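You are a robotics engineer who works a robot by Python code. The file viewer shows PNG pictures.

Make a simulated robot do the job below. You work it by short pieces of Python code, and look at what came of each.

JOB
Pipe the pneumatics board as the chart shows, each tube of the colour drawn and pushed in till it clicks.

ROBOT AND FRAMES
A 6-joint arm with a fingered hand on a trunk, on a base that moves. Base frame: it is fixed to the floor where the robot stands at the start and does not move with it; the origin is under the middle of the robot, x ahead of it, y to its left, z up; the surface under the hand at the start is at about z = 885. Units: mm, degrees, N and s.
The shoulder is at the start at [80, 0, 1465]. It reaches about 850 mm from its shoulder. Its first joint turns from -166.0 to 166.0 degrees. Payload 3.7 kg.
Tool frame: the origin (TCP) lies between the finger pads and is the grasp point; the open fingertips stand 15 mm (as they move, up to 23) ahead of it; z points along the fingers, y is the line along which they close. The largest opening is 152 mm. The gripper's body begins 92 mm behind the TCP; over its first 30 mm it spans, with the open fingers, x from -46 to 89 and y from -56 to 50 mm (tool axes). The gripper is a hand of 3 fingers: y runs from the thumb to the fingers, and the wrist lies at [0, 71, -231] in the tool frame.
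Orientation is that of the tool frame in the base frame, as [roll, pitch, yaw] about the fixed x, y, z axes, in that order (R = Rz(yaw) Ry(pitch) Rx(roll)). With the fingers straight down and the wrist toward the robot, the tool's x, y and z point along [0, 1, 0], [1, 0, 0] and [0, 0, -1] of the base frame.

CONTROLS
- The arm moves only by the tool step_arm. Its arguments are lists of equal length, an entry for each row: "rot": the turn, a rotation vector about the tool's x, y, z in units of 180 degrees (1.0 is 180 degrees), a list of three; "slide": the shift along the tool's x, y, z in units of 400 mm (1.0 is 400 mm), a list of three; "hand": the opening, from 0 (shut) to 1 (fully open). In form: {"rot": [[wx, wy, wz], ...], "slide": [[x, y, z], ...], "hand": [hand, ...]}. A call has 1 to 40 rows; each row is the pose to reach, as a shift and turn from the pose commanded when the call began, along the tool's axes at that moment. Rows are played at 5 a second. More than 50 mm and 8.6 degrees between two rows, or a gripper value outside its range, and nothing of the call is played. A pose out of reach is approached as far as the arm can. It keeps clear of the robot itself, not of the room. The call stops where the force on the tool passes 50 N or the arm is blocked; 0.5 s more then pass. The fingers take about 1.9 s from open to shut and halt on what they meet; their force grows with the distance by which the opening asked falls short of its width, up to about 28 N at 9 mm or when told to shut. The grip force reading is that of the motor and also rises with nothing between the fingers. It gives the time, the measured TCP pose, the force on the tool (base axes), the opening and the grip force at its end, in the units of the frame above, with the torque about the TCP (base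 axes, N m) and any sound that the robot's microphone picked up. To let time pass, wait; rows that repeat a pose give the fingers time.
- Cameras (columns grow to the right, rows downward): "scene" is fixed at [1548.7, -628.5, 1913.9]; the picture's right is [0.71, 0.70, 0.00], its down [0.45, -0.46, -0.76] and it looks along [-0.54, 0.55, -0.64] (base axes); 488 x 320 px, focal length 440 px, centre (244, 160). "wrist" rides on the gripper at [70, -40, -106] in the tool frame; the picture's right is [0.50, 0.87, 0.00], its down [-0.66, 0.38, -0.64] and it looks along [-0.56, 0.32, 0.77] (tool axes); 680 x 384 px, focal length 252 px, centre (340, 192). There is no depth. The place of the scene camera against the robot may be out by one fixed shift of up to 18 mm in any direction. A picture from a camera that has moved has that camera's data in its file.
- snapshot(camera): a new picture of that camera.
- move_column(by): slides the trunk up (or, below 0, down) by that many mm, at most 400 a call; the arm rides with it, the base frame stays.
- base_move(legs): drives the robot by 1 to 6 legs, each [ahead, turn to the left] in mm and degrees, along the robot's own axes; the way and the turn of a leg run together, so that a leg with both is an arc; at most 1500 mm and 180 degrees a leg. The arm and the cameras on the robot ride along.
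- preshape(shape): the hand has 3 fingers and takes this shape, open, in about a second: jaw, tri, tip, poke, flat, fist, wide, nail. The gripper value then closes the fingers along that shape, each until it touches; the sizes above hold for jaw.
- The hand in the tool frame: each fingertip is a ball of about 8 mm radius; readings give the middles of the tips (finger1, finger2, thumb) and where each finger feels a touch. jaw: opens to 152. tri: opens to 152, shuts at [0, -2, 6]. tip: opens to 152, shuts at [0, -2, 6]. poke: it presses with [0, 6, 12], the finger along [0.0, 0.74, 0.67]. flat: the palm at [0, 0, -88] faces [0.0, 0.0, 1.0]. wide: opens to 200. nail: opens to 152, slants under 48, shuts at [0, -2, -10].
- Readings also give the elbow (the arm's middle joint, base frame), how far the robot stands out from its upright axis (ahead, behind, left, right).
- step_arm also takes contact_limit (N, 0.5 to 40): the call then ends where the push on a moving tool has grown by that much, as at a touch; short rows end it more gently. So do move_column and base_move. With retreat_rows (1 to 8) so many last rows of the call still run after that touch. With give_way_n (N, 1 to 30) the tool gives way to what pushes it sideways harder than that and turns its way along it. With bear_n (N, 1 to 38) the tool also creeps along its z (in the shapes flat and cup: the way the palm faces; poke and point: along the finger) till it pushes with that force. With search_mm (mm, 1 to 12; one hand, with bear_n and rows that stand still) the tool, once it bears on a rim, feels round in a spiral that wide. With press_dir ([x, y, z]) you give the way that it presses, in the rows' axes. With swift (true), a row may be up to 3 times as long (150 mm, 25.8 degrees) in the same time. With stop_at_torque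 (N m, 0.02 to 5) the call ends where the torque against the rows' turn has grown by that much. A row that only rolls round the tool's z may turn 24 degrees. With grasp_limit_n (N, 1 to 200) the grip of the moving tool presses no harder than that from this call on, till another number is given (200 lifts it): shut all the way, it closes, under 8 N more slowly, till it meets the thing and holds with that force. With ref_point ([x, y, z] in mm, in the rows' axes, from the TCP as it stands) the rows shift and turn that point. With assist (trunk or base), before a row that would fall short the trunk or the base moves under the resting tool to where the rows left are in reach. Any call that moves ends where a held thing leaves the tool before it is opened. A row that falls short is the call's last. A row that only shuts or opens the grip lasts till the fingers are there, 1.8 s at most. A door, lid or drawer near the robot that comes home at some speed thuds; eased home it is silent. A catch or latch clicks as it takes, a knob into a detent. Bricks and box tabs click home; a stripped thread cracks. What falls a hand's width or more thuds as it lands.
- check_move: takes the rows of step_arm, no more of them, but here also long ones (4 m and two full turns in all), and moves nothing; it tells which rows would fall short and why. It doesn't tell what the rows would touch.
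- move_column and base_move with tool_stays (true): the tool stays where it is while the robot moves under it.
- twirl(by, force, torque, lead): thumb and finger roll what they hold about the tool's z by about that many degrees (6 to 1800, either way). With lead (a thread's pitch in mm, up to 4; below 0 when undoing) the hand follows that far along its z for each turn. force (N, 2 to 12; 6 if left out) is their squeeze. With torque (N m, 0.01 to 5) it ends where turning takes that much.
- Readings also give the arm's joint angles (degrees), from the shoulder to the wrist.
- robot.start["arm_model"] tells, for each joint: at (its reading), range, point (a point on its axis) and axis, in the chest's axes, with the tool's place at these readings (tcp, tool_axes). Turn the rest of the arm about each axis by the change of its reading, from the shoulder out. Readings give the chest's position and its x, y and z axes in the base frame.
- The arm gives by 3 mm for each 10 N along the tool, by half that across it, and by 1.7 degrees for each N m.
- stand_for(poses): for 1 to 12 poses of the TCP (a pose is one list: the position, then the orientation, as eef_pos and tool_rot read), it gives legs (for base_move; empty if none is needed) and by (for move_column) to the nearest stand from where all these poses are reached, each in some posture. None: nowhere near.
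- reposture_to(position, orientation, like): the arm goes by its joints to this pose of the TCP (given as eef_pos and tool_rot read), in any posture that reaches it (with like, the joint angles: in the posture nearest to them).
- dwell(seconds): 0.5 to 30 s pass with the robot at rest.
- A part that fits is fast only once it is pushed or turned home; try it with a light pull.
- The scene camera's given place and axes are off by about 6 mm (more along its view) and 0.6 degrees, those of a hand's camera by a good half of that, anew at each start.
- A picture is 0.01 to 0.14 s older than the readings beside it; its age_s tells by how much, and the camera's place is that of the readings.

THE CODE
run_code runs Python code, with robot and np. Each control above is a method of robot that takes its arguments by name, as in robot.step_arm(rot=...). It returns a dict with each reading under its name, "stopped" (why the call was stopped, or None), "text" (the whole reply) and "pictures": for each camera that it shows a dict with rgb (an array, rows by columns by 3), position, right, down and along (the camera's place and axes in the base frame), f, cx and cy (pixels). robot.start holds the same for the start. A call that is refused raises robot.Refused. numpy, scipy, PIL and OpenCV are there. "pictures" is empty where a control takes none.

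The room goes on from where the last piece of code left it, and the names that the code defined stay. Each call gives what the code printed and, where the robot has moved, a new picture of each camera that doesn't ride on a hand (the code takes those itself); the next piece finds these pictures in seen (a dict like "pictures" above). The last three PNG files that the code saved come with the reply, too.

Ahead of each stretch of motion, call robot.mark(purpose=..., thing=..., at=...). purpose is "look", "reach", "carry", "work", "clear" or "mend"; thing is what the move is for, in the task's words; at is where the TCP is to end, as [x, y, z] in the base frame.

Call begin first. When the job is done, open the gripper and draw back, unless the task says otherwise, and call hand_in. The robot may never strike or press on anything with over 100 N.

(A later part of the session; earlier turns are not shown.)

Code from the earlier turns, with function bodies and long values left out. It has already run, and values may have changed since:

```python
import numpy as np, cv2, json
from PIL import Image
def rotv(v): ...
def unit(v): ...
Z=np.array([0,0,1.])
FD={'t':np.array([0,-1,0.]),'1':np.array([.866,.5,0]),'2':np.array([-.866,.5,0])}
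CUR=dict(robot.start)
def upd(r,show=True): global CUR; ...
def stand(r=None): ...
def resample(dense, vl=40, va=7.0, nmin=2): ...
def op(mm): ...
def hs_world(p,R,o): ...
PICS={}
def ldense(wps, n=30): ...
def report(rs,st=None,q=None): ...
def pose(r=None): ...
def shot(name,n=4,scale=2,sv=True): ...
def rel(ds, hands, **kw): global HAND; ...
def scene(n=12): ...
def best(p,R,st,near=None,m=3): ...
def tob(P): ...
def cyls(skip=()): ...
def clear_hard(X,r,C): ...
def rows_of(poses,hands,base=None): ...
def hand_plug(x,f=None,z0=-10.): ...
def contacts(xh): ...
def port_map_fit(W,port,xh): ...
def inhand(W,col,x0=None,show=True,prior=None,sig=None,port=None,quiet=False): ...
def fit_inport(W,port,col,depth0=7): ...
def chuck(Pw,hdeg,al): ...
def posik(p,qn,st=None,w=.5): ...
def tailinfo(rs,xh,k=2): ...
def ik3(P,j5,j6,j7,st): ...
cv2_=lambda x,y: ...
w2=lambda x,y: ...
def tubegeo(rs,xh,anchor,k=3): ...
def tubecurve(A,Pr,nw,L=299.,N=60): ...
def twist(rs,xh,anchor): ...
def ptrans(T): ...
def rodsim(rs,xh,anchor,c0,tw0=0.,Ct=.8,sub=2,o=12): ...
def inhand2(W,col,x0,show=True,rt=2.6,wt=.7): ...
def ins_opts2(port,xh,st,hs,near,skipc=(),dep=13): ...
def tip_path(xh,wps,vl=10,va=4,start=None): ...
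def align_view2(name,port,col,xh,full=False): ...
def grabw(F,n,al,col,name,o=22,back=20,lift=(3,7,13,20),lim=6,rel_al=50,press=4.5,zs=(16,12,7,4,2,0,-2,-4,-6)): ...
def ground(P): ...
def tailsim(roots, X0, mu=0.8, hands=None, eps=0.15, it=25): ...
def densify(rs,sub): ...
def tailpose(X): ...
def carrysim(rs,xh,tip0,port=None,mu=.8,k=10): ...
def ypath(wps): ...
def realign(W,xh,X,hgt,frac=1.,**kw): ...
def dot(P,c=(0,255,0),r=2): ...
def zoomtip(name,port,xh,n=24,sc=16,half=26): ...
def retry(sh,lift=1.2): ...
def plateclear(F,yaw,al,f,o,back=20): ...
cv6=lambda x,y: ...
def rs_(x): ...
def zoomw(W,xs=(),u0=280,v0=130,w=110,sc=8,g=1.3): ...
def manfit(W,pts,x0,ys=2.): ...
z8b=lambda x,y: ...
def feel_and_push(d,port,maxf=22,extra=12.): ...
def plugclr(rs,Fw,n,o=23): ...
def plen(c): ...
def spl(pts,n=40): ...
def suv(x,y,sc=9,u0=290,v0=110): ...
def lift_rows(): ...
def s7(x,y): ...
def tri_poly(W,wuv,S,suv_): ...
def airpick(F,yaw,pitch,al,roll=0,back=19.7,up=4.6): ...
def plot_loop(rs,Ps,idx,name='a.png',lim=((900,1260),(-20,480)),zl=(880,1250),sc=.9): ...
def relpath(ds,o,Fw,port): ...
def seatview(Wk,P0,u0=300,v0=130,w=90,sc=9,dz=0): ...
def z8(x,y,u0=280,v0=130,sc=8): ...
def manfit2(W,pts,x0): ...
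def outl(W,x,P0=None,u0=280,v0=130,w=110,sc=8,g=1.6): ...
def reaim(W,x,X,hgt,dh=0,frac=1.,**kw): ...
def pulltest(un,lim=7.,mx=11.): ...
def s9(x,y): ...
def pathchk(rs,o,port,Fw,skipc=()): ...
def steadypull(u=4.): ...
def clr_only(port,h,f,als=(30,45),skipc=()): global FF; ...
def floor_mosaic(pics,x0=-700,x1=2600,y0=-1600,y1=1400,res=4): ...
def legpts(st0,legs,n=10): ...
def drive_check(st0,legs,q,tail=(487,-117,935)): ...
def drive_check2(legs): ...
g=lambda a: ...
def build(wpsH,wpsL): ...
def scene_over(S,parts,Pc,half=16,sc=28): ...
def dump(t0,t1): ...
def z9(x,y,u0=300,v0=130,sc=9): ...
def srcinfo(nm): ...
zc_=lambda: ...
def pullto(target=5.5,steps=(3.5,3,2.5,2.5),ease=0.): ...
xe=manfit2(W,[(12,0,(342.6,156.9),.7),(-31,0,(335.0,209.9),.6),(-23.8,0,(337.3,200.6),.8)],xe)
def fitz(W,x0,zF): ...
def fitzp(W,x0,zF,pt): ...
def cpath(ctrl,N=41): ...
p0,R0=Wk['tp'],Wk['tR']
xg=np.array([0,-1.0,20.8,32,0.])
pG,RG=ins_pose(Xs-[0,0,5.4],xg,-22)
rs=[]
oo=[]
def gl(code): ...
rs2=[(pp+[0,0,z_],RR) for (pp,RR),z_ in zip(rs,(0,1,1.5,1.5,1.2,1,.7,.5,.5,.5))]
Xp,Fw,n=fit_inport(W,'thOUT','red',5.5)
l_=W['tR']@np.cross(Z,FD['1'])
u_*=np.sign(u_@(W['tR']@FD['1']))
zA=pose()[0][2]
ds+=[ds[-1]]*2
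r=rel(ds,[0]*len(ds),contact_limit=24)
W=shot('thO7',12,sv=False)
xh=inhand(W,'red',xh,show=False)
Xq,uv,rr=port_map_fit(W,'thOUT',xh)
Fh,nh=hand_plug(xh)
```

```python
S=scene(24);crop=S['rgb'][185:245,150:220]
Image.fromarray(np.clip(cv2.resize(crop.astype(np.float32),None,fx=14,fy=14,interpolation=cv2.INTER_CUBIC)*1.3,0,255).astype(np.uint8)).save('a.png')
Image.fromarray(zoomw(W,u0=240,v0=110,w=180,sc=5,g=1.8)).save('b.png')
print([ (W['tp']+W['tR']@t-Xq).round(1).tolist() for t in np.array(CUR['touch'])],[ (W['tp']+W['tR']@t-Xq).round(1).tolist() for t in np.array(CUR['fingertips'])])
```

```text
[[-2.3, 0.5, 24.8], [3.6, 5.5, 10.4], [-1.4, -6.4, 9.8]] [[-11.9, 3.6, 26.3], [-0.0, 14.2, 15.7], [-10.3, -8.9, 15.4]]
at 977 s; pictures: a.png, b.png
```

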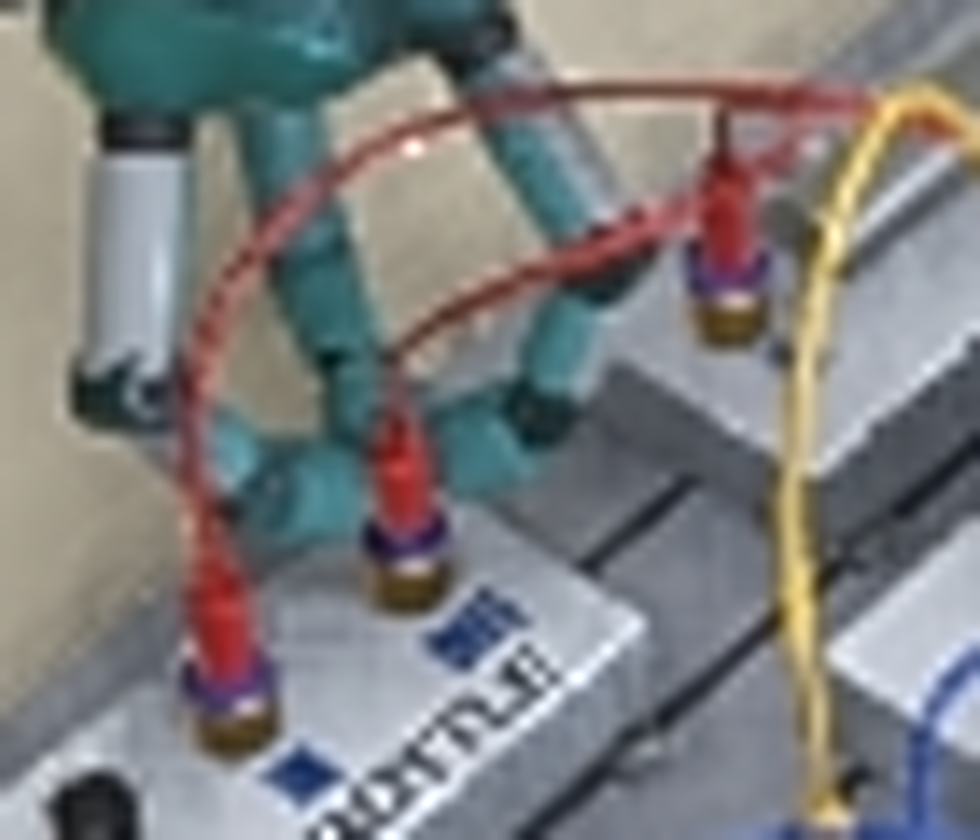

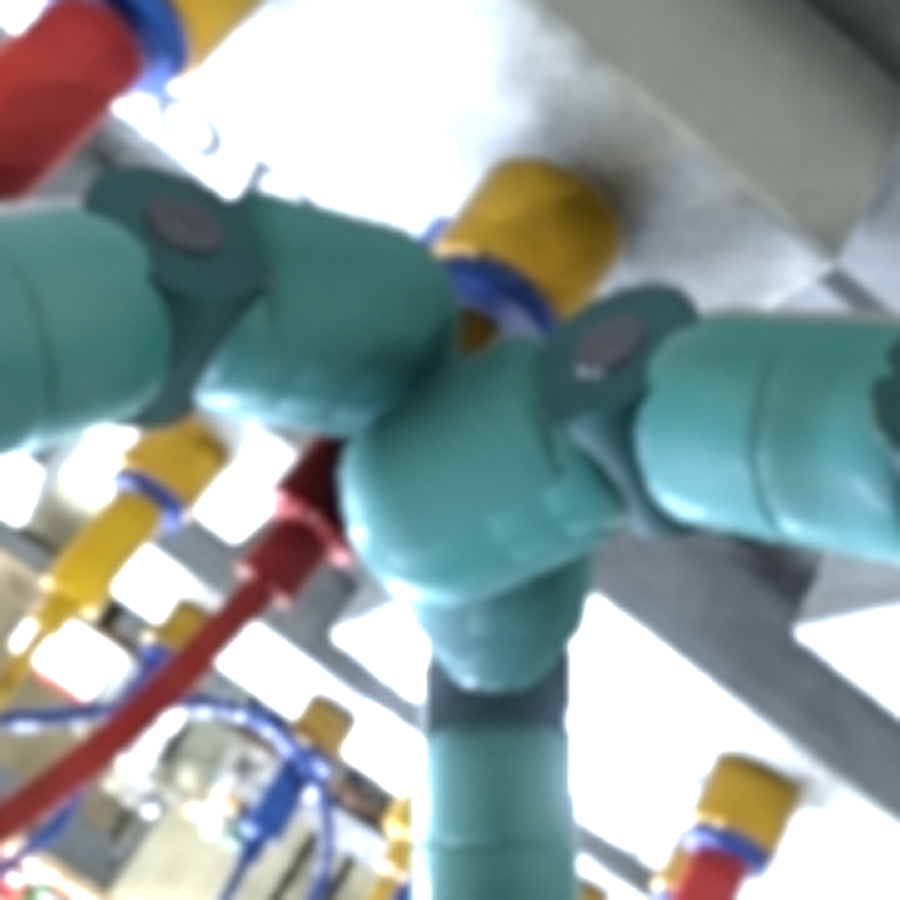

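```python
Xs=np.array([834.3,-144.7,942.3]);Fw=Xs+[0,0,6.5]
C=cyls(skip=('thOUT',));Cp=np.array([[*tob(Xs),8.5,942.5]])
def chk(rs,oo):
    out=[]
    for (pp,RR),o_ in zip(rs,oo):
        X_,r_=hs_world(pp,RR,o_);c=clear_hard(X_,r_,C);c2=clear_hard(X_,r_,Cp)
        out.append((o_,int(c.min()),int(c.argmin()),int(c2.min()),float(plugclr([(pp,RR)],Fw,-Z,o_)[0])))
    print(out)
for h in (15,20,25,30):
    pc,Rc=chuck(Xs+[0,0,18.7],h,6);chk([(pc,Rc),(pc-[0,0,8],Rc)],[22,8]);print(h,best(pc,Rc,stand()).round(),best(pc-[0,0,22],Rc,stand()).round())
for h in (-22,-12,-2,8,16):
    for al in (6,20,30):
        pc,Rc=chuck(Xs+[0,0,18.7],h,al);print(h,al,end=' ');chk([(pc+[0,0,z],Rc) for z in (0,8,16)],[22]*3)
```

```text
[(22, 16, 2, 17, 5.6), (8, 15, 2, 8, -1.4)]
15 [  24.   51.    0.   55.  -34.  -79. -121.] [  24.   51.    0.   51.  -35.  -75. -118.]
[(22, 20, 2, 17, 5.6), (8, 18, 2, 8, -1.4)]
20 [  24.   50.    0.   57.  -31.  -77. -126.] [  24.   49.    0.   54.  -32.  -73. -124.]
[(22, 23, 1, 17, 5.6), (8, 21, 2, 8, -1.4)]
25 [  25.   49.    0.   59.  -28.  -75. -131.] [  25.   48.    0.   56.  -29.  -72. -129.]
[(22, 25, 1, 17, 5.6), (8, 24, 2, 8, -1.4)]
30 [  26.   48.    0.   61.  -25.  -74. -137.] [  26.   47.    0.   58.  -26.  -70. -135.]
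-22 6 [(22, -2, 2, 17, 5.6), (22, 2, 2, 24, 5.9), (22, 9, 2, 32, 8.1)]
-22 20 [(22, 1, 2, 13, 4.8), (22, 7, 2, 20, 5.5), (22, 14, 2, 28, 7.1)]
-22 30 [(22, 4, 2, 10, 4.2), (22, 10, 2, 17, 5.3), (22, 17, 2, 24, 6.4)]
-12 6 [(22, 0, 2, 17, 5.6), (22, 4, 2, 24, 5.9), (22, 10, 2, 32, 8.1)]
-12 20 [(22, 1, 2, 13, 4.8), (22, 7, 2, 20, 5.5), (22, 14, 2, 28, 7.1)]
-12 30 [(22, 3, 2, 10, 4.2), (22, 9, 2, 17, 5.3), (22, 16, 2, 24, 6.4)]
-2 6 [(22, 6, 2, 17, 5.6), (22, 8, 2, 24, 5.9), (22, 14, 2, 32, 8.1)]
-2 20 [(22, 4, 2, 13, 4.8), (22, 9, 2, 20, 5.5), (22, 16, 2, 28, 7.1)]
-2 30 [(22, 4, 2, 10, 4.2), (22, 10, 2, 17, 5.3), (22, 17, 2, 24, 6.4)]
8 6 [(22, 12, 2, 17, 5.6), (22, 15, 2, 24, 5.9), (22, 19, 2, 32, 8.1)]
8 20 [(22, 10, 2, 13, 4.8), (22, 14, 2, 20, 5.5), (22, 19, 2, 28, 7.1)]
8 30 [(22, 8, 2, 10, 4.2), (22, 13, 2, 17, 5.3), (22, 20, 2, 24, 6.4)]
16 6 [(22, 17, 2, 17, 5.6), (22, 20, 2, 24, 5.9), (22, 23, 2, 32, 8.1)]
16 20 [(22, 15, 2, 13, 4.8), (22, 18, 2, 20, 5.5), (22, 23, 2, 28, 7.1)]
16 30 [(22, 13, 2, 10, 4.2), (22, 17, 2, 17, 5.3), (22, 22, 2, 24, 6.4)]
at 977 s; pictures: none, as the robot has not moved
```

```python
robot.mark(purpose='mend',thing='fresh upright grip on the red tube end standing in the throttle OUT port',at=[835,-144,957])
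r=rel([[0,0,5],[0,0,9.5],[0,0,12],[.5,0,15],[1.5,-.3,19],[3,-.8,23],[4.5,-1.2,26]],[0,op(8),op(14),op(20),op(23),op(23),op(23)])
W=shot('thO8',16)
Xp,Fw,n=fit_inport(W,'thOUT','red',5.5)
```

```text
t 979.1 p [834.7, -145.8, 963.1] rot [-162.6, 26.6, -168.1] F [0.1, 0.5, -1.2] op 22.6 gf 0.1 stop None
   q [15.3, 44.8, 0.0, 58.7, -60.8, -91.7, -73.8] base [164.7, -281.4, 37.6] zc 1332.3 tips [[17.1, 11.2, -10.5], [-17.2, 9.8, -8.8], [-0.7, -20.0, -10.0]] {"joints allow a turn about the tool's z of": [260.0, -80.0], 'stops so far': 1}
 port [ 834.9 -144.4  942.1] depth 4.9 n [-0.008  0.048 -0.999]
at 979 s; pictures: scene, thO8.png, a.png
```

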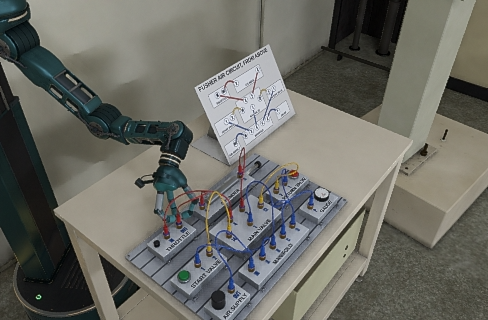

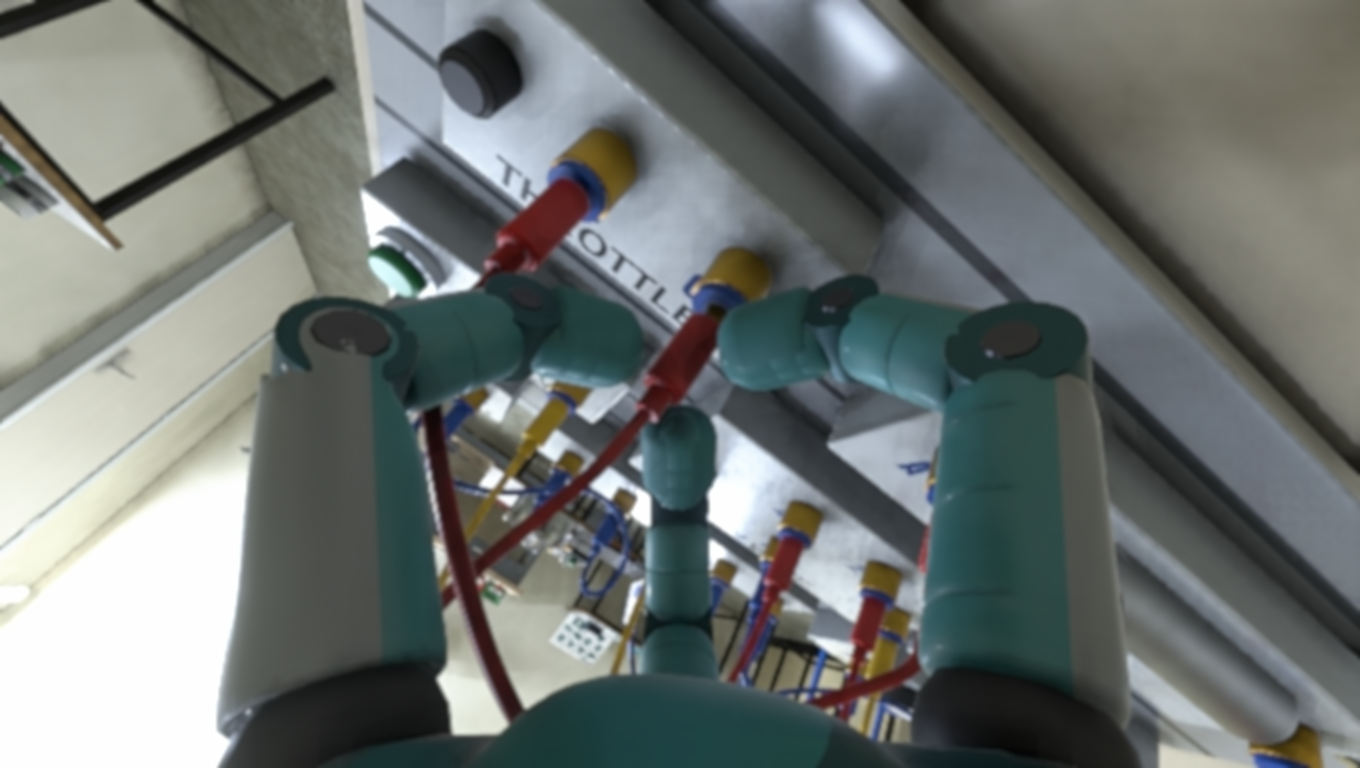

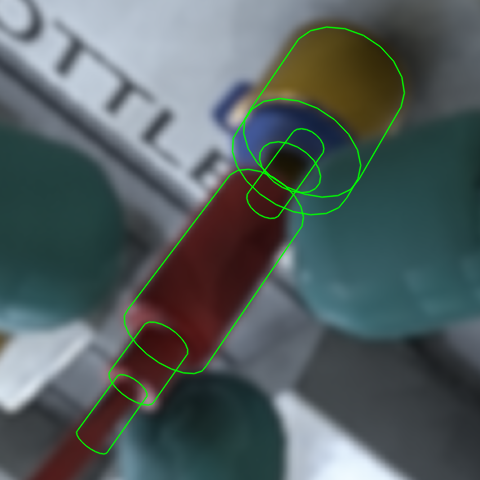

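```python
Xs=np.array([834.6,-144.9,942.2]);Fw=Xs+[0,0,7];Cp=np.array([[*tob(Xs),8.5,942.5]])
p0,R0=W['tp'],W['tR'];Pw=Xs+[0,0,19.5]
wps=[(p0,R0)]
for h,al,z in ((-15,29,7),(-5,24,7),(5,16,4.5),(14,6,0)):
    pc,Rc=chuck(Pw,h,al);wps.append((pc+[0,0,z],Rc))
wps[-1]=(wps[-1][0]-wps[-1][1]@[-.6,-.5,0],wps[-1][1])
rs=resample(ldense(wps),10,4.5);chk(rs,[23]*len(rs));assert report(rs)
r=upd(robot.step_arm(**rows_of(rs+[rs[-1]],[op(23)]*(len(rs)+1),(p0,R0)),contact_limit=6))
W=shot('thO9',16)
Xp,Fw,n=fit_inport(W,'thOUT','red',5.5)
a_=W['tR'].T@(Fw-W['tp']);nn=W['tR'].T@n
s_=(-10-a_[2])/nn[2];print('axis at tool z=-10',(a_+nn*s_).round(1),'along',round(-s_,1))
a_=W['tR'].T@(Xp-W['tp']);nn=W['tR'].T@-Z
s_=(-10-a_[2])/nn[2];print('port axis at tool z=-10',(a_+nn*s_).round(1))
```

```text
[(23, 8, 2, 14, 4.7), (23, 9, 2, 16, 5.5), (23, 8, 2, 17, 5.6), (23, 8, 2, 18, 5.6), (23, 8, 2, 19, 5.7), (23, 9, 2, 19, 5.6), (23, 10, 2, 19, 5.6), (23, 11, 2, 19, 5.6), (23, 12, 2, 19, 5.7), (23, 14, 2, 19, 5.7), (23, 15, 2, 18, 5.7), (23, 16, 2, 18, 5.7)]
rows 12 err 0.0 margin 25.0 J4min 54.0 |J6|min 79.0 dq 5 elbow z 1104 chart 201 qend [  24.   51.    0.   54.  -35.  -79. -120.]
t 981.9 p [831.7, -145.8, 961.0] rot [-176.9, 5.3, -135.7] F [-1.1, -0.1, 0.5] op 22.8 gf 0.0 stop None
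   q [23.6, 50.1, 0.0, 57.5, -34.4, -80.4, -120.9] base [164.8, -281.4, 37.6] zc 1332.3 tips [[17.1, 11.2, -10.5], [-17.2, 9.8, -8.8], [-0.7, -20.0, -10.0]] {"joints allow a turn about the tool's z of": [30.0, -40.0], 'stops so far': 1}
 port [ 833.5 -144.6  941.4] depth 3.1 n [-0.059  0.08  -0.995]
axis at tool z=-10 [ -2.4  -3.3 -10. ] along 18.7
port axis at tool z=-10 [ -2.8  -0.6 -10. ]
at 982 s; pictures: scene, thO9.png, a.png
```

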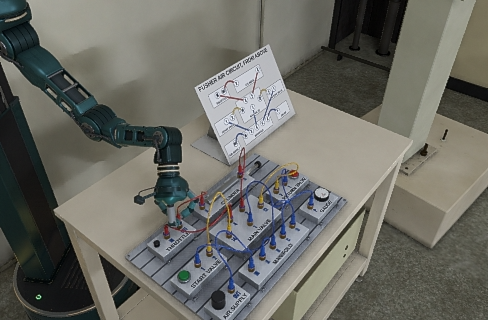

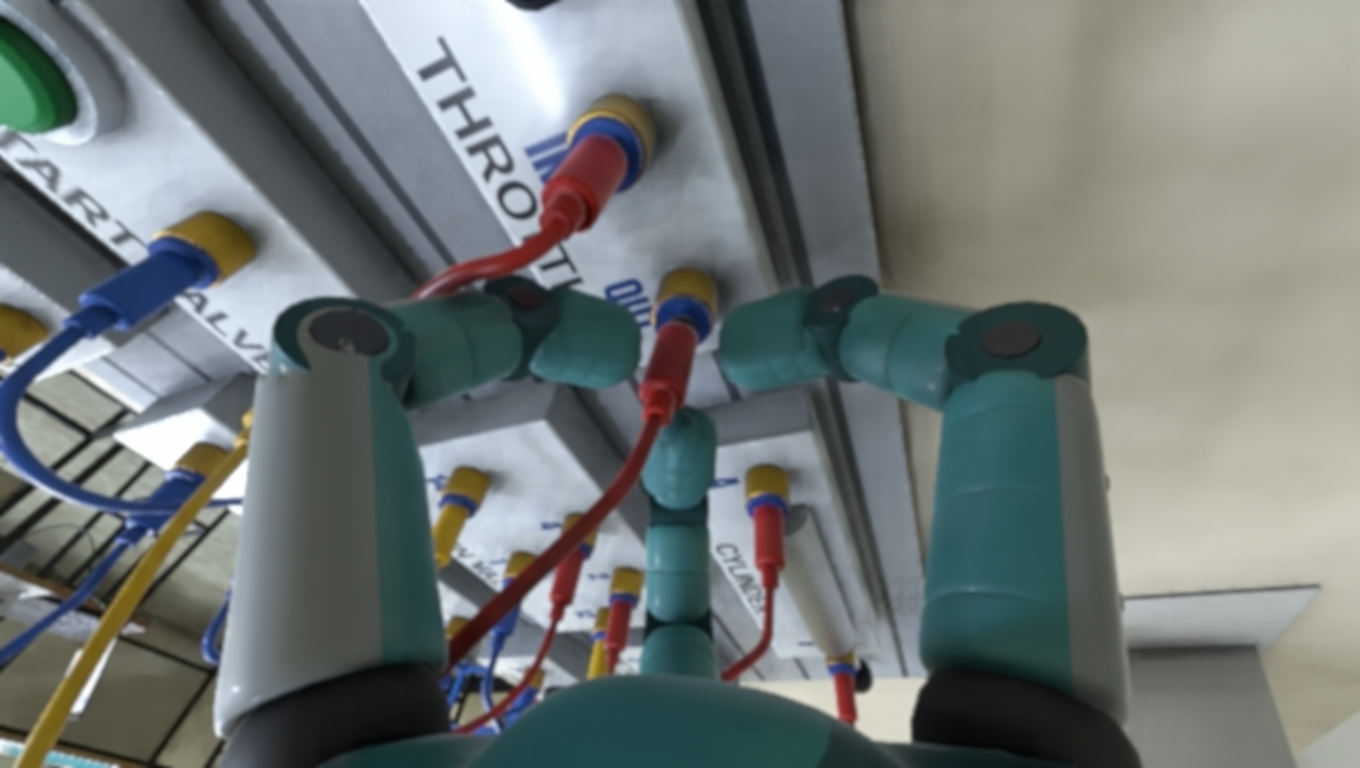

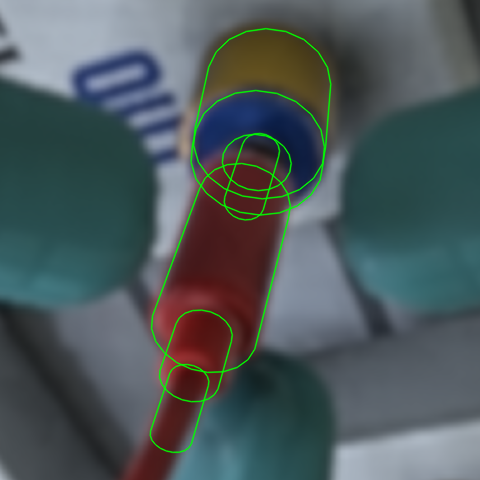

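```python
dd=np.array([1.0,1.0,-1.6])
r=rel([dd]*6,[op(23),0,0,0,0,0],grasp_limit_n=24)
print(r.get('mean force'),r['moment'])
W=shot('thO10',16,sv=False)
Xq,uv,rr=port_map_fit(W,'thOUT',xe)
print([(W['tp']+W['tR']@t-Xq).round(1).tolist() for t in np.array(CUR['touch'])])
Image.fromarray(np.hstack([seatview(W,Xq,dz=6.5),zoomw(W,u0=300,w=90,sc=9)])).save('b.png')
```

```text
t 984.0 p [833.0, -144.0, 957.2] rot [-176.8, 5.2, -135.6] F [-1.6, 0.2, 0.4] op 7.1 gf 23.7 stop None
   q [23.6, 50.3, 0.0, 56.5, -34.4, -80.0, -120.5] base [164.7, -281.4, 37.6] zc 1332.3 tips [[10.6, 5.8, -10.6], [-9.0, 4.9, -10.2], [0.1, -11.3, -10.0]] {'mean force': [-1.31, -0.22, 0.26], 'touch': [[5.6, 1.7, -4.1], [-4.3, 3.4, -6.8], [-0.2, -6.6, -9.3]], "joints allow a turn about the tool's z of": [30.0, -40.0], 'stops so far': 1}
[-1.31, -0.22, 0.26] [-0.05, 0.03, -0.03]
[[-6.3, -2.2, 17.5], [-0.7, 5.8, 21.0], [3.1, -4.3, 23.6]]
at 984 s; pictures: scene, b.png
```

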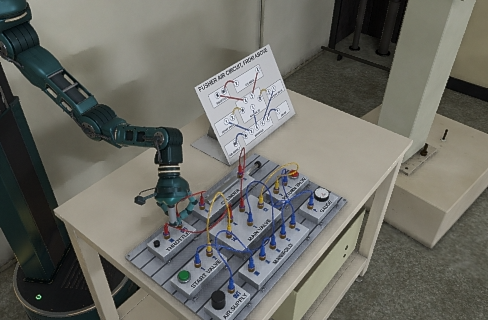

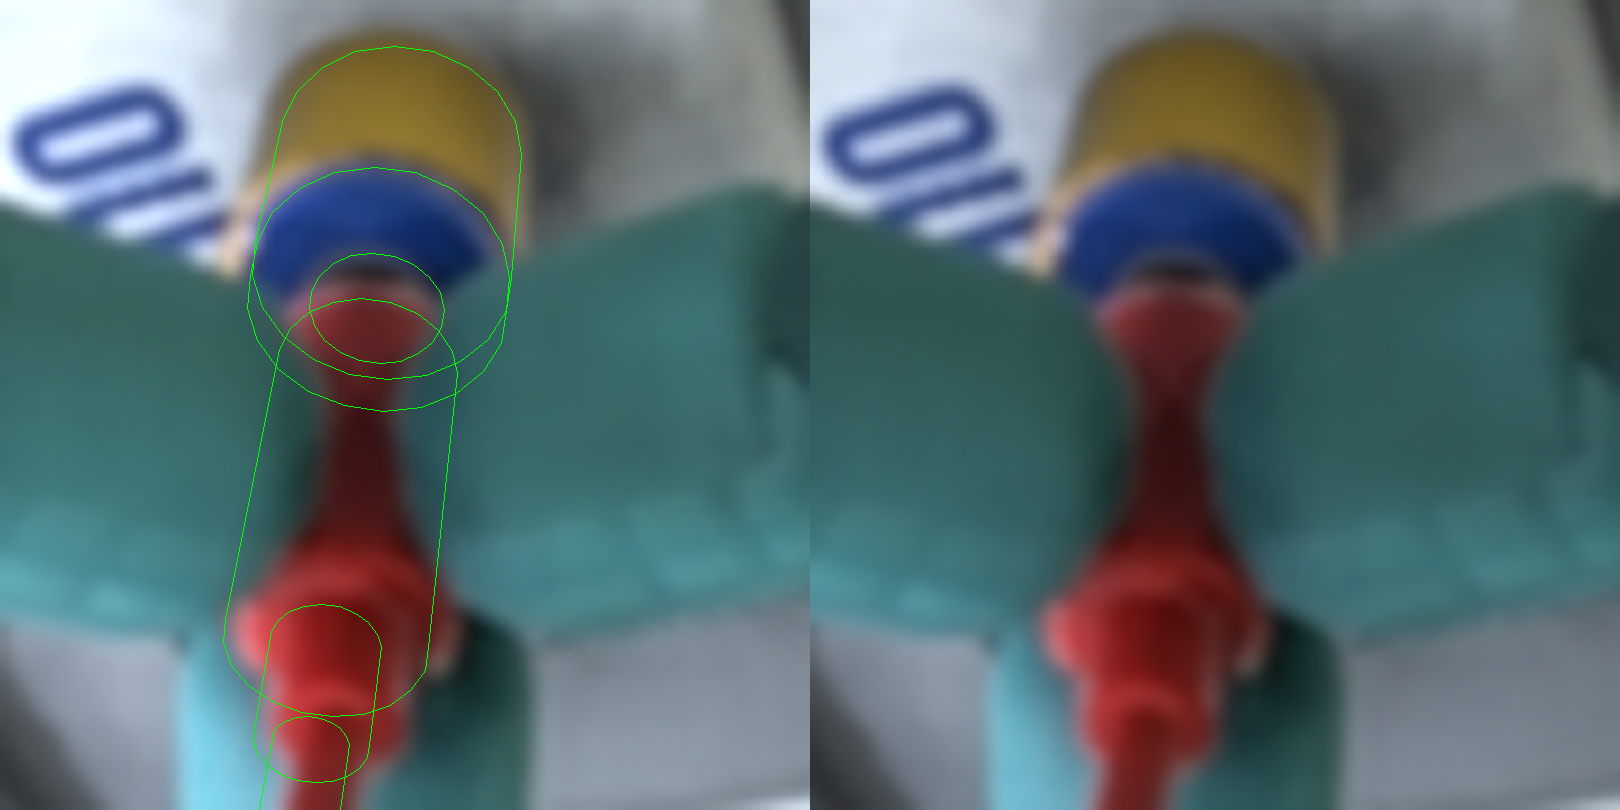

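```python
robot.mark(purpose='work',thing='red tube end into the throttle OUT port',at=[833,-144,950])
zA=pose()[0][2]
zs=list(np.arange(2.5,25.1,2.5))+[25,25,25]
r=rel([[-.4-3.0*z/25,-.6*z/25,-z] for z in zs],[0]*len(zs),contact_limit=28)
print(r.get('heard'),r['moment'],r.get('mean force'),zA-pose()[0][2])
W=shot('thO11',12,sv=False)
Xq,uv,rr=port_map_fit(W,'thOUT',xe)
Image.fromarray(np.hstack([seatview(W,Xq,dz=0),zoomw(W,u0=300,w=90,sc=9)])).save('b.png')
```

```text
t 986.7 p [833.6, -143.2, 948.7] rot [-176.3, 6.2, -135.6] F [1.0, -0.3, 23.9] op 8.4 gf 23.7 stop None
   q [23.5, 49.7, 0.0, 55.5, -34.7, -77.7, -119.0] base [164.7, -281.4, 37.6] zc 1331.8 tips [[11.0, 5.9, -10.8], [-9.4, 6.4, -11.3], [0.4, -12.6, -10.5]] {'mean force': [0.62, 0.47, 23.85], 'touch': [[5.8, 2.1, -4.3], [-4.0, 3.4, -6.4], [1.3, -6.6, -7.2]], "joints allow a turn about the tool's z of": [30.0, -40.0], 'heard': 'snap', 'stops so far': 1}
snap [-0.06, 0.06, 0.01] [0.62, 0.47, 23.85] 8.106116612001415
at 987 s; pictures: scene, b.png
```

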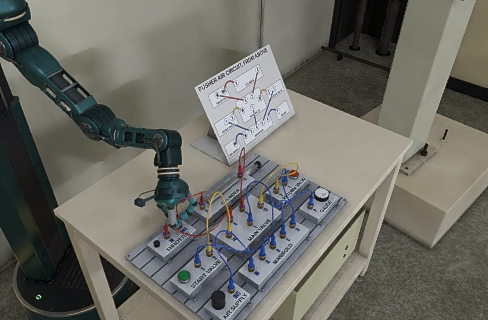

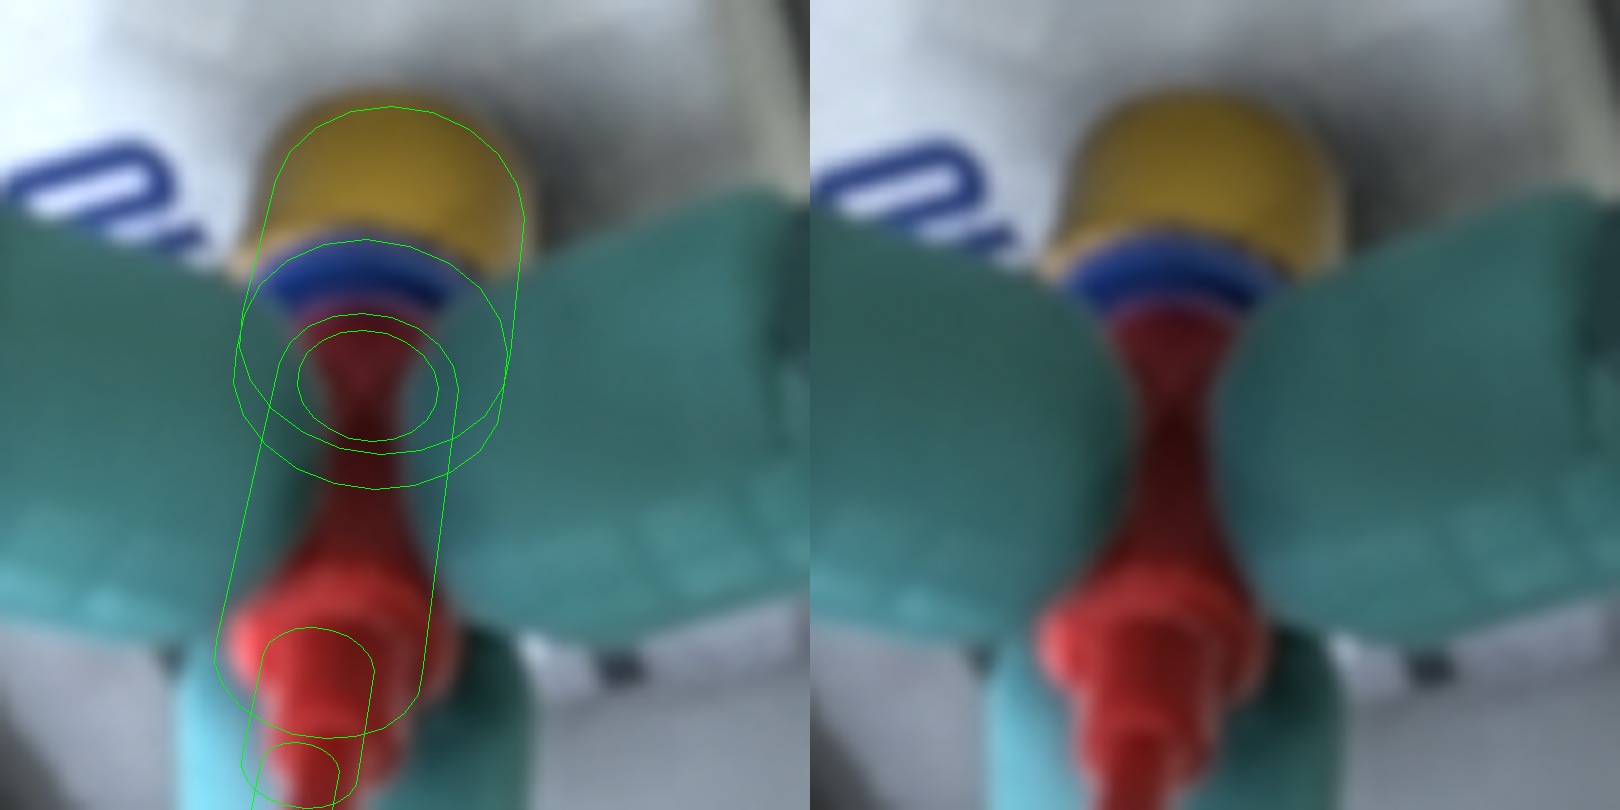

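```python
robot.mark(purpose='work',thing='light test pull on the red tube in the throttle OUT port',at=[833,-144,952])
z0=pose()[0][2]
r=rel([[1,.2,7],[2,.4,14],[2.7,.5,20],[3,.6,23],[3,.6,23],[3,.6,23]],[0]*6);print(r['mean force'],pose()[0][2]-z0)
if r['mean force'][2]>-5.5: res_=pullto(5.5,(2.5,2))
W=shot('thO12',12,sv=False)
Xq,uv,rr=port_map_fit(W,'thOUT',xe)
Image.fromarray(np.hstack([seatview(W,Xq,dz=0),zoomw(W,u0=300,w=90,sc=9)])).save('b.png')
```

```text
t 988.4 p [833.6, -143.9, 951.8] rot [-177.1, 5.0, -135.7] F [-1.5, 1.0, -1.7] op 5.1 gf 19.1 stop None
   q [23.6, 50.3, 0.0, 55.7, -34.3, -79.4, -120.1] base [164.7, -281.4, 37.6] zc 1332.0 tips [[10.5, 6.4, -9.3], [-8.8, 4.8, -8.5], [-0.2, -11.4, -9.9]] {'mean force': [-0.56, 0.19, -1.26], 'touch': [[6.6, 1.9, -4.3], [-4.3, 3.5, -8.8], [0.2, -6.3, -9.7]], "joints allow a turn about the tool's z of": [30.0, -40.0], 'stops so far': 1}
[-0.56, 0.19, -1.26] 3.9946208754552117
t 989.3 p [833.9, -144.4, 954.1] rot [-177.2, 5.0, -135.7] F [-2.5, 0.0, -2.2] op 3.3 gf 23.9 stop None
   q [23.6, 50.4, 0.0, 55.9, -34.2, -79.7, -120.4] base [164.7, -281.4, 37.6] zc 1332.0 tips [[10.5, 6.4, -9.3], [-8.8, 4.8, -8.5], [-0.4, -11.0, -8.7]] {'mean force': [-2.53, -0.6, -2.5], 'touch': [[5.2, 2.7, -3.3], [-4.4, 3.1, -7.1], [1.4, -6.1, -9.0]], "joints allow a turn about the tool's z of": [30.0, -40.0], 'stops so far': 1}
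  PULL [-2.53, -0.6, -2.5] rise 2.6 None
t 990.2 p [834.3, -142.6, 955.4] rot [-177.2, 5.0, -135.7] F [-3.4, -0.4, -2.5] op 3.3 gf 24.0 stop None
   q [23.6, 50.5, 0.0, 56.1, -34.1, -80.0, -120.6] base [164.7, -281.4, 37.6] zc 1332.0 tips [[10.5, 6.4, -9.3], [-8.8, 4.8, -8.5], [-0.4, -11.0, -8.7]] {'mean force': [-2.6, -0.51, -3.2], 'touch': [[6.5, 3.0, -2.8], [-3.9, 2.5, -7.1], [-0.1, -6.3, -9.3]], "joints allow a turn about the tool's z of": [30.0, -40.0], 'stops so far': 1}
  PULL [-2.6, -0.51, -3.2] rise 2.5 None
at 990 s; pictures: scene, b.png
```

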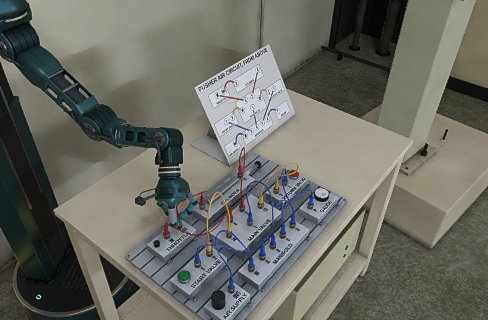

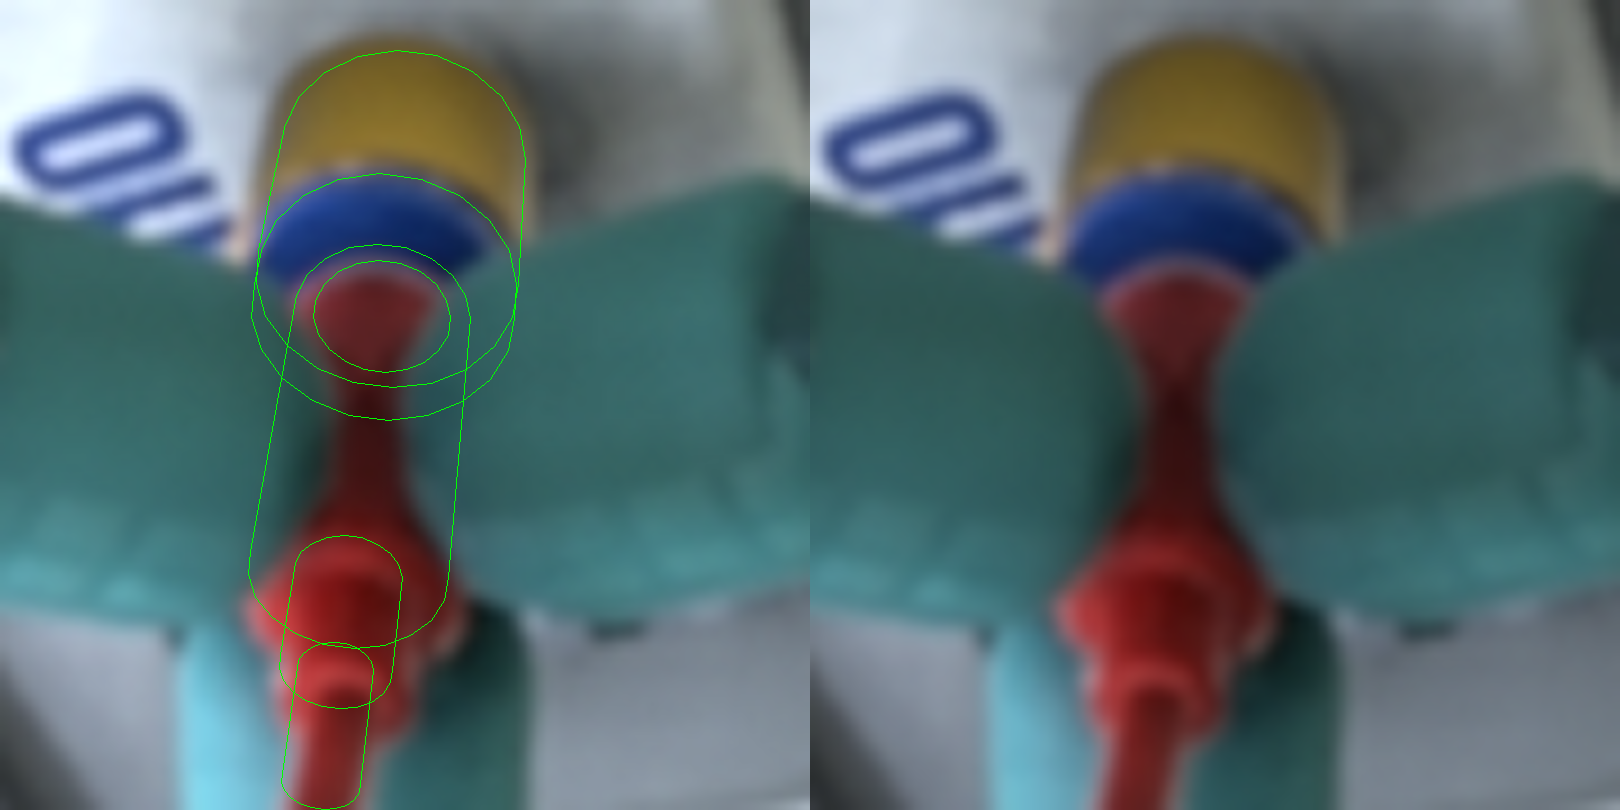

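```python
robot.mark(purpose='mend',thing='red tube end lifted clear of the throttle OUT port',at=[833,-144,969])
r=rel([[-.8,-.2,2.5],[-1.3,-.3,5],[-1.5,-.3,7],[-1.5,-.3,7]],[0]*4);print(r['mean force'],r.get('heard'))
W=shot('thO13',24,sv=False)
Xq,uv,rr=port_map_fit(W,'thOUT',xe);print(Xq,uv)
Image.fromarray(np.hstack([outl(W,xe,Xq,u0=290,v0=130,w=110),zoomw(W,u0=290,g=1.6)])).save('b.png')
```

```text
t 991.4 p [831.2, -142.9, 966.3] rot [-177.1, 5.3, -135.6] F [-0.6, -0.2, 0.4] op 3.6 gf 16.7 stop None
   q [23.5, 50.6, 0.0, 58.2, -34.0, -81.6, -121.6] base [164.8, -281.3, 37.6] zc 1330.5 tips [[10.5, 6.4, -9.3], [-8.8, 4.8, -8.5], [-0.4, -11.0, -8.7]] {'touch': [[6.7, 2.5, -5.0], [-3.4, 2.8, -7.1], [0.3, -5.5, -8.3]], "joints allow a turn about the tool's z of": [40.0, -40.0], 'heard': 'pop', 'stops so far': 1}
Traceback (most recent call last):
  File "code577", line 2, in <module>
    r=rel([[-.8,-.2,2.5],[-1.3,-.3,5],[-1.5,-.3,7],[-1.5,-.3,7]],[0]*4);print(r['mean force'],r.get('heard'))
                                                                              ~^^^^^^^^^^^^^^
KeyError: 'mean force'
at 991 s; pictures: scene
```

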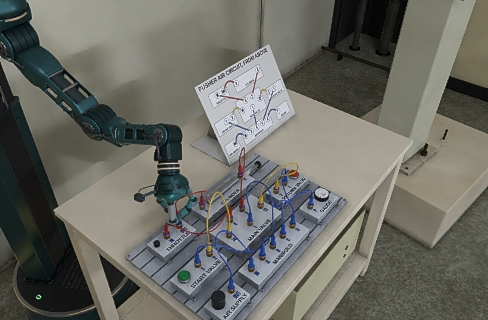

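```python
W=shot('thO13',24,sv=False)
Xq,uv,rr=port_map_fit(W,'thOUT',xe);print(Xq,uv)
Image.fromarray(np.hstack([outl(W,xe,Xq,u0=290,v0=130,w=110),zoomw(W,u0=290,g=1.6)])).save('b.png')
```

```text
[ 833.49666827 -145.03573231  942.85536663] [341.02596991 153.27317608]
at 991 s; pictures: b.png
```

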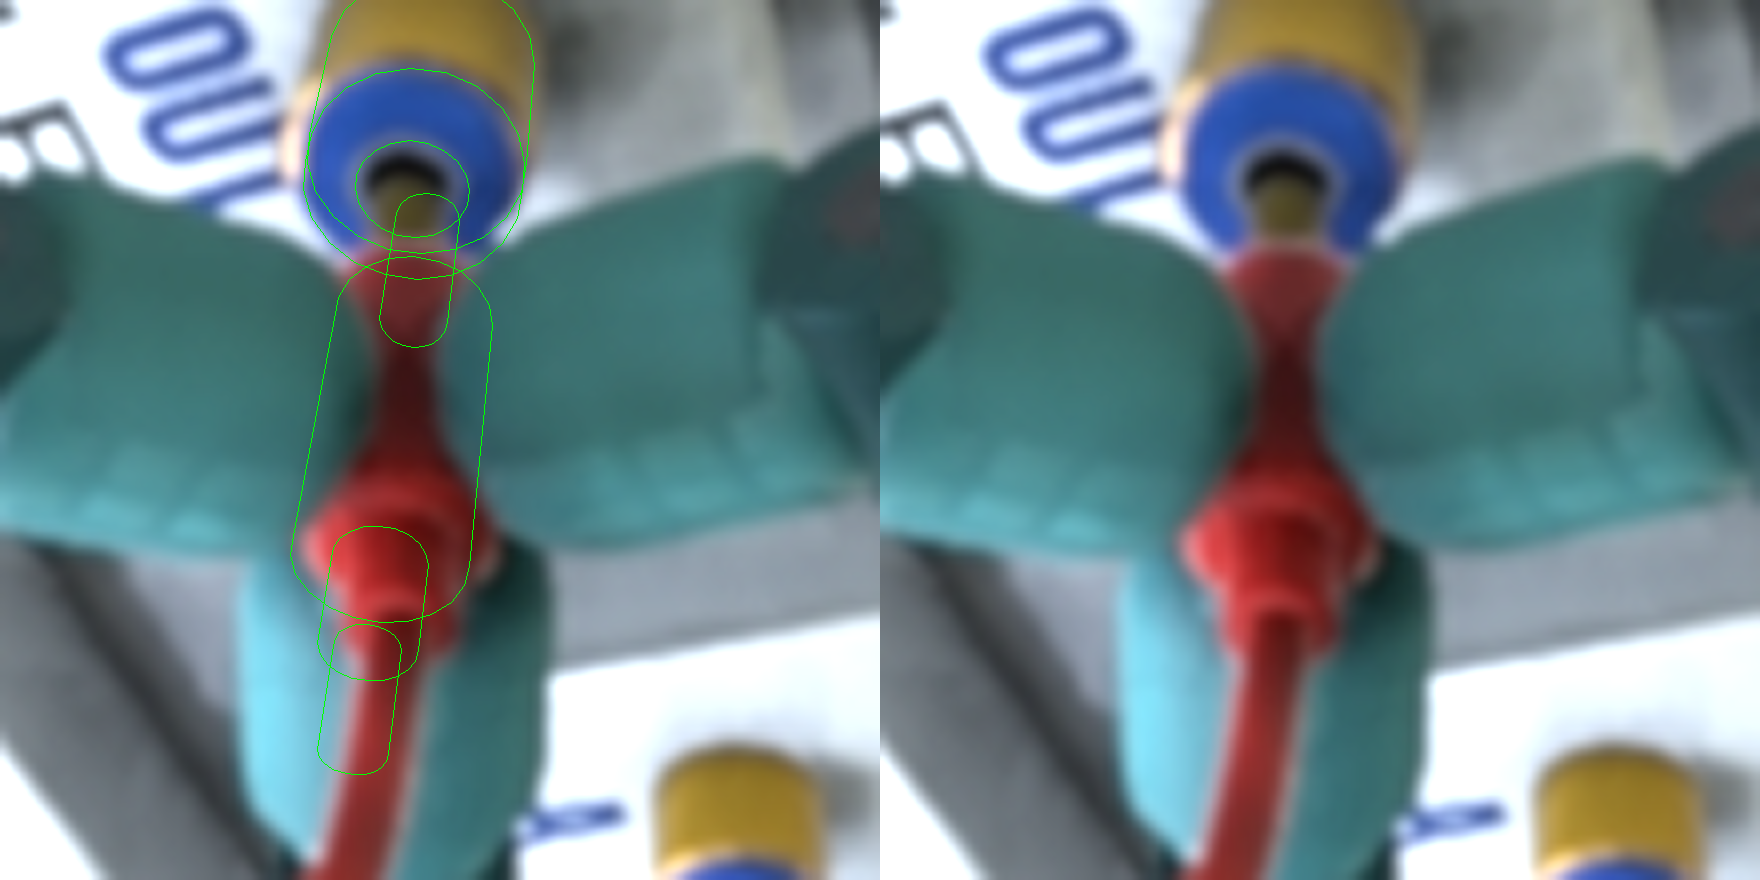

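```python
xf=manfit2(W,[(12,0,(340.1,154.2),.7),(-31,0,(339.5,208.0),.6),(-23.8,0,(339.5,198.2),.8)],np.array([0,6,20,1,0.]))
Fh,nh=hand_plug(xf);print(nh.round(3),W['tp']+W['tR']@(Fh+nh*12)-Xq,W['tR']@nh)
for t in W['r']['touch']: print(round(float(-(np.array(t)-Fh)@nh),1),round(float(np.linalg.norm(np.cross(np.array(t)-Fh,nh))),1))
Image.fromarray(np.hstack([outl(W,xf,Xq,u0=290,v0=130,w=110),outl(PICS['cyAv'],xe,None,u0=290,v0=130,w=110)])).save('b.png')
nw=W['tR']@nh;ax=np.cross(nw,-Z);R1=rotv(unit(ax)*np.arcsin(np.linalg.norm(ax)))@W['tR'];p1=Xq+Z*4-R1@(Fh+nh*12)
print(best(p1,R1,stand()).round(),best(p1-[0,0,35],R1,stand()).round());chk([(p1,R1),(p1-[0,0,18],R1)],[5,5])
```

```text
[-1.1  7.3 19.3  2.3 -3. ] 3.1
[ 0.061 -0.025  0.998] [-0.31053939 -1.36110801  3.2037473 ] [ 0.07440209 -0.03347251 -0.99666631]
13.7 6.6
16.4 5.7
17.2 4.7
[  25.   56.    0.   48.  -31.  -81. -121.] [  25.   55.    0.   42.  -32.  -75. -118.]
[(5, 20, 2, 27, -3.3), (5, 15, 3, 9, -3.9)]
at 991 s; pictures: b.png
```

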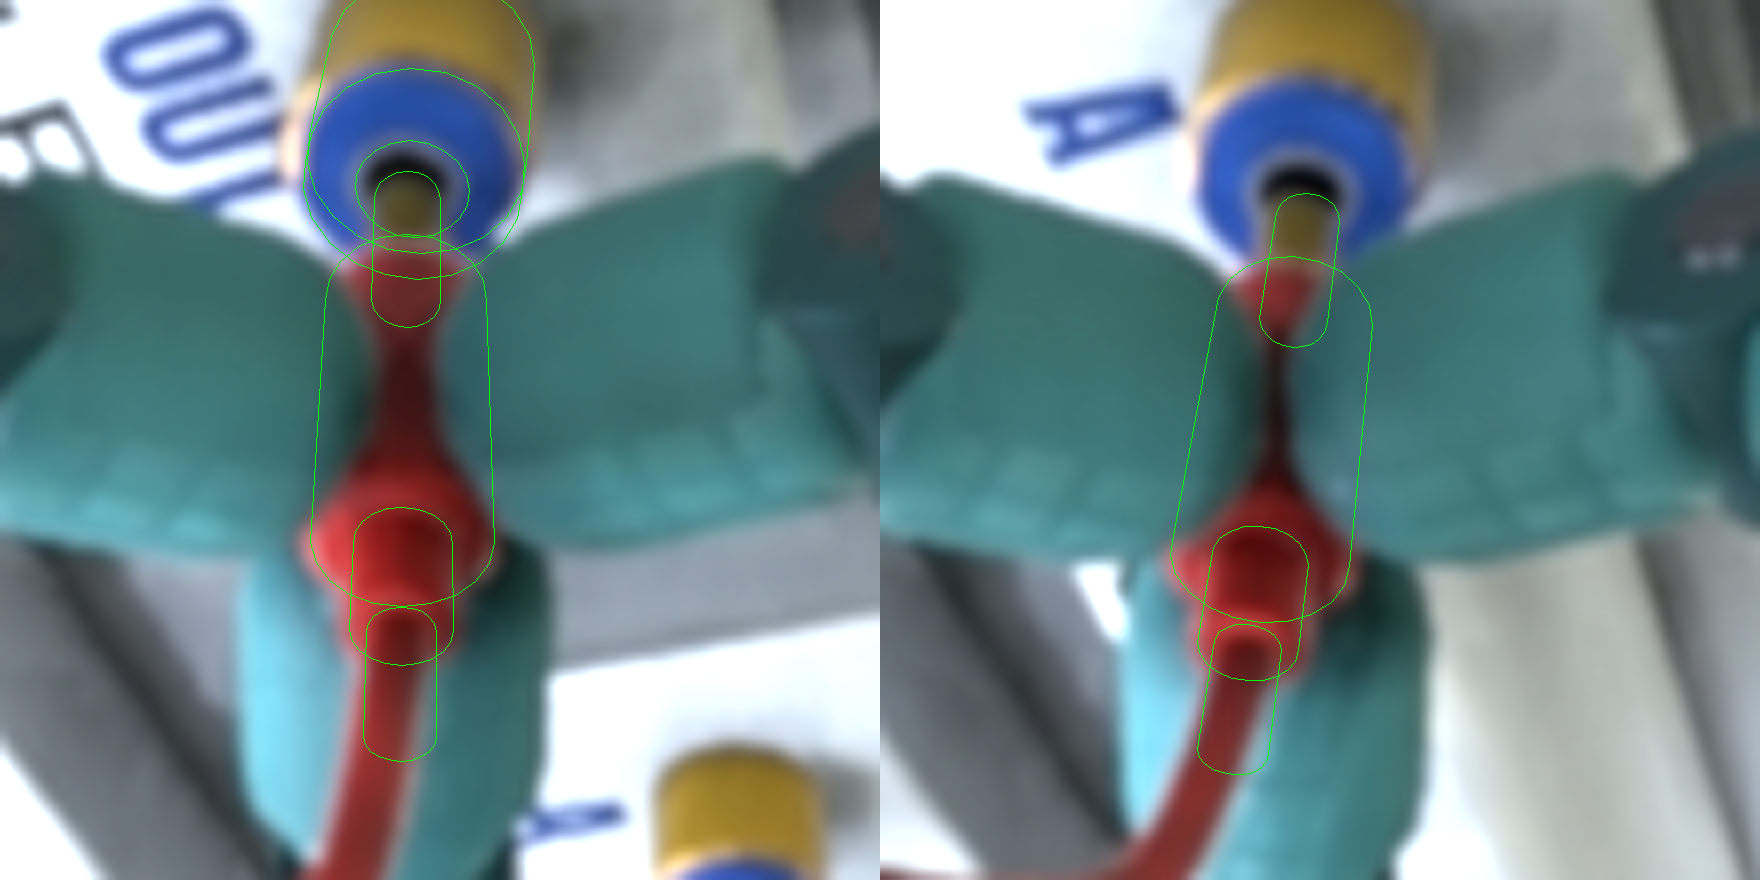

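```python
r=reaim(W,xf,Xq+[0,-.6,0],4.5)
W=shot('thO14',24,sv=False)
Xq,uv,rr=port_map_fit(W,'thOUT',xf);print(Xq,uv)
print(W['tp']+W['tR']@(Fh+nh*12)-Xq,W['tR']@nh)
Image.fromarray(np.hstack([outl(W,xf,Xq,u0=290,v0=130,w=110),zoomw(W,u0=290,g=1.6)])).save('b.png')
```

```text
rows 3 err 0.0 margin 34.0 J4min 49.0 |J6|min 81.0 dq 3 elbow z 1154 chart 294 qend [  25.   56.    0.   49.  -31.  -81. -121.]
t 992.4 p [833.1, -143.5, 967.3] rot [178.6, 3.5, -136.0] F [0.3, -0.1, -0.7] op 3.6 gf 17.1 stop None
   q [24.7, 54.9, 0.0, 50.6, -31.0, -81.7, -122.1] base [164.7, -281.4, 37.6] zc 1330.5 tips [[10.5, 6.4, -9.3], [-8.8, 4.8, -8.5], [-0.4, -11.9, -8.3]] {'touch': [[6.6, 2.3, -5.0], [-4.1, 3.0, -6.7], [1.4, -6.3, -8.2]], "joints allow a turn about the tool's z of": [20.0, -40.0], 'stops so far': 1}
[ 833.32253089 -145.11968618  942.07299743] [340.82420426 152.17789547]
[ 0.00511412 -0.71215056  3.21926573] [ 1.98787929e-03  6.88941331e-04 -9.99997691e-01]
at 992 s; pictures: scene, b.png
```

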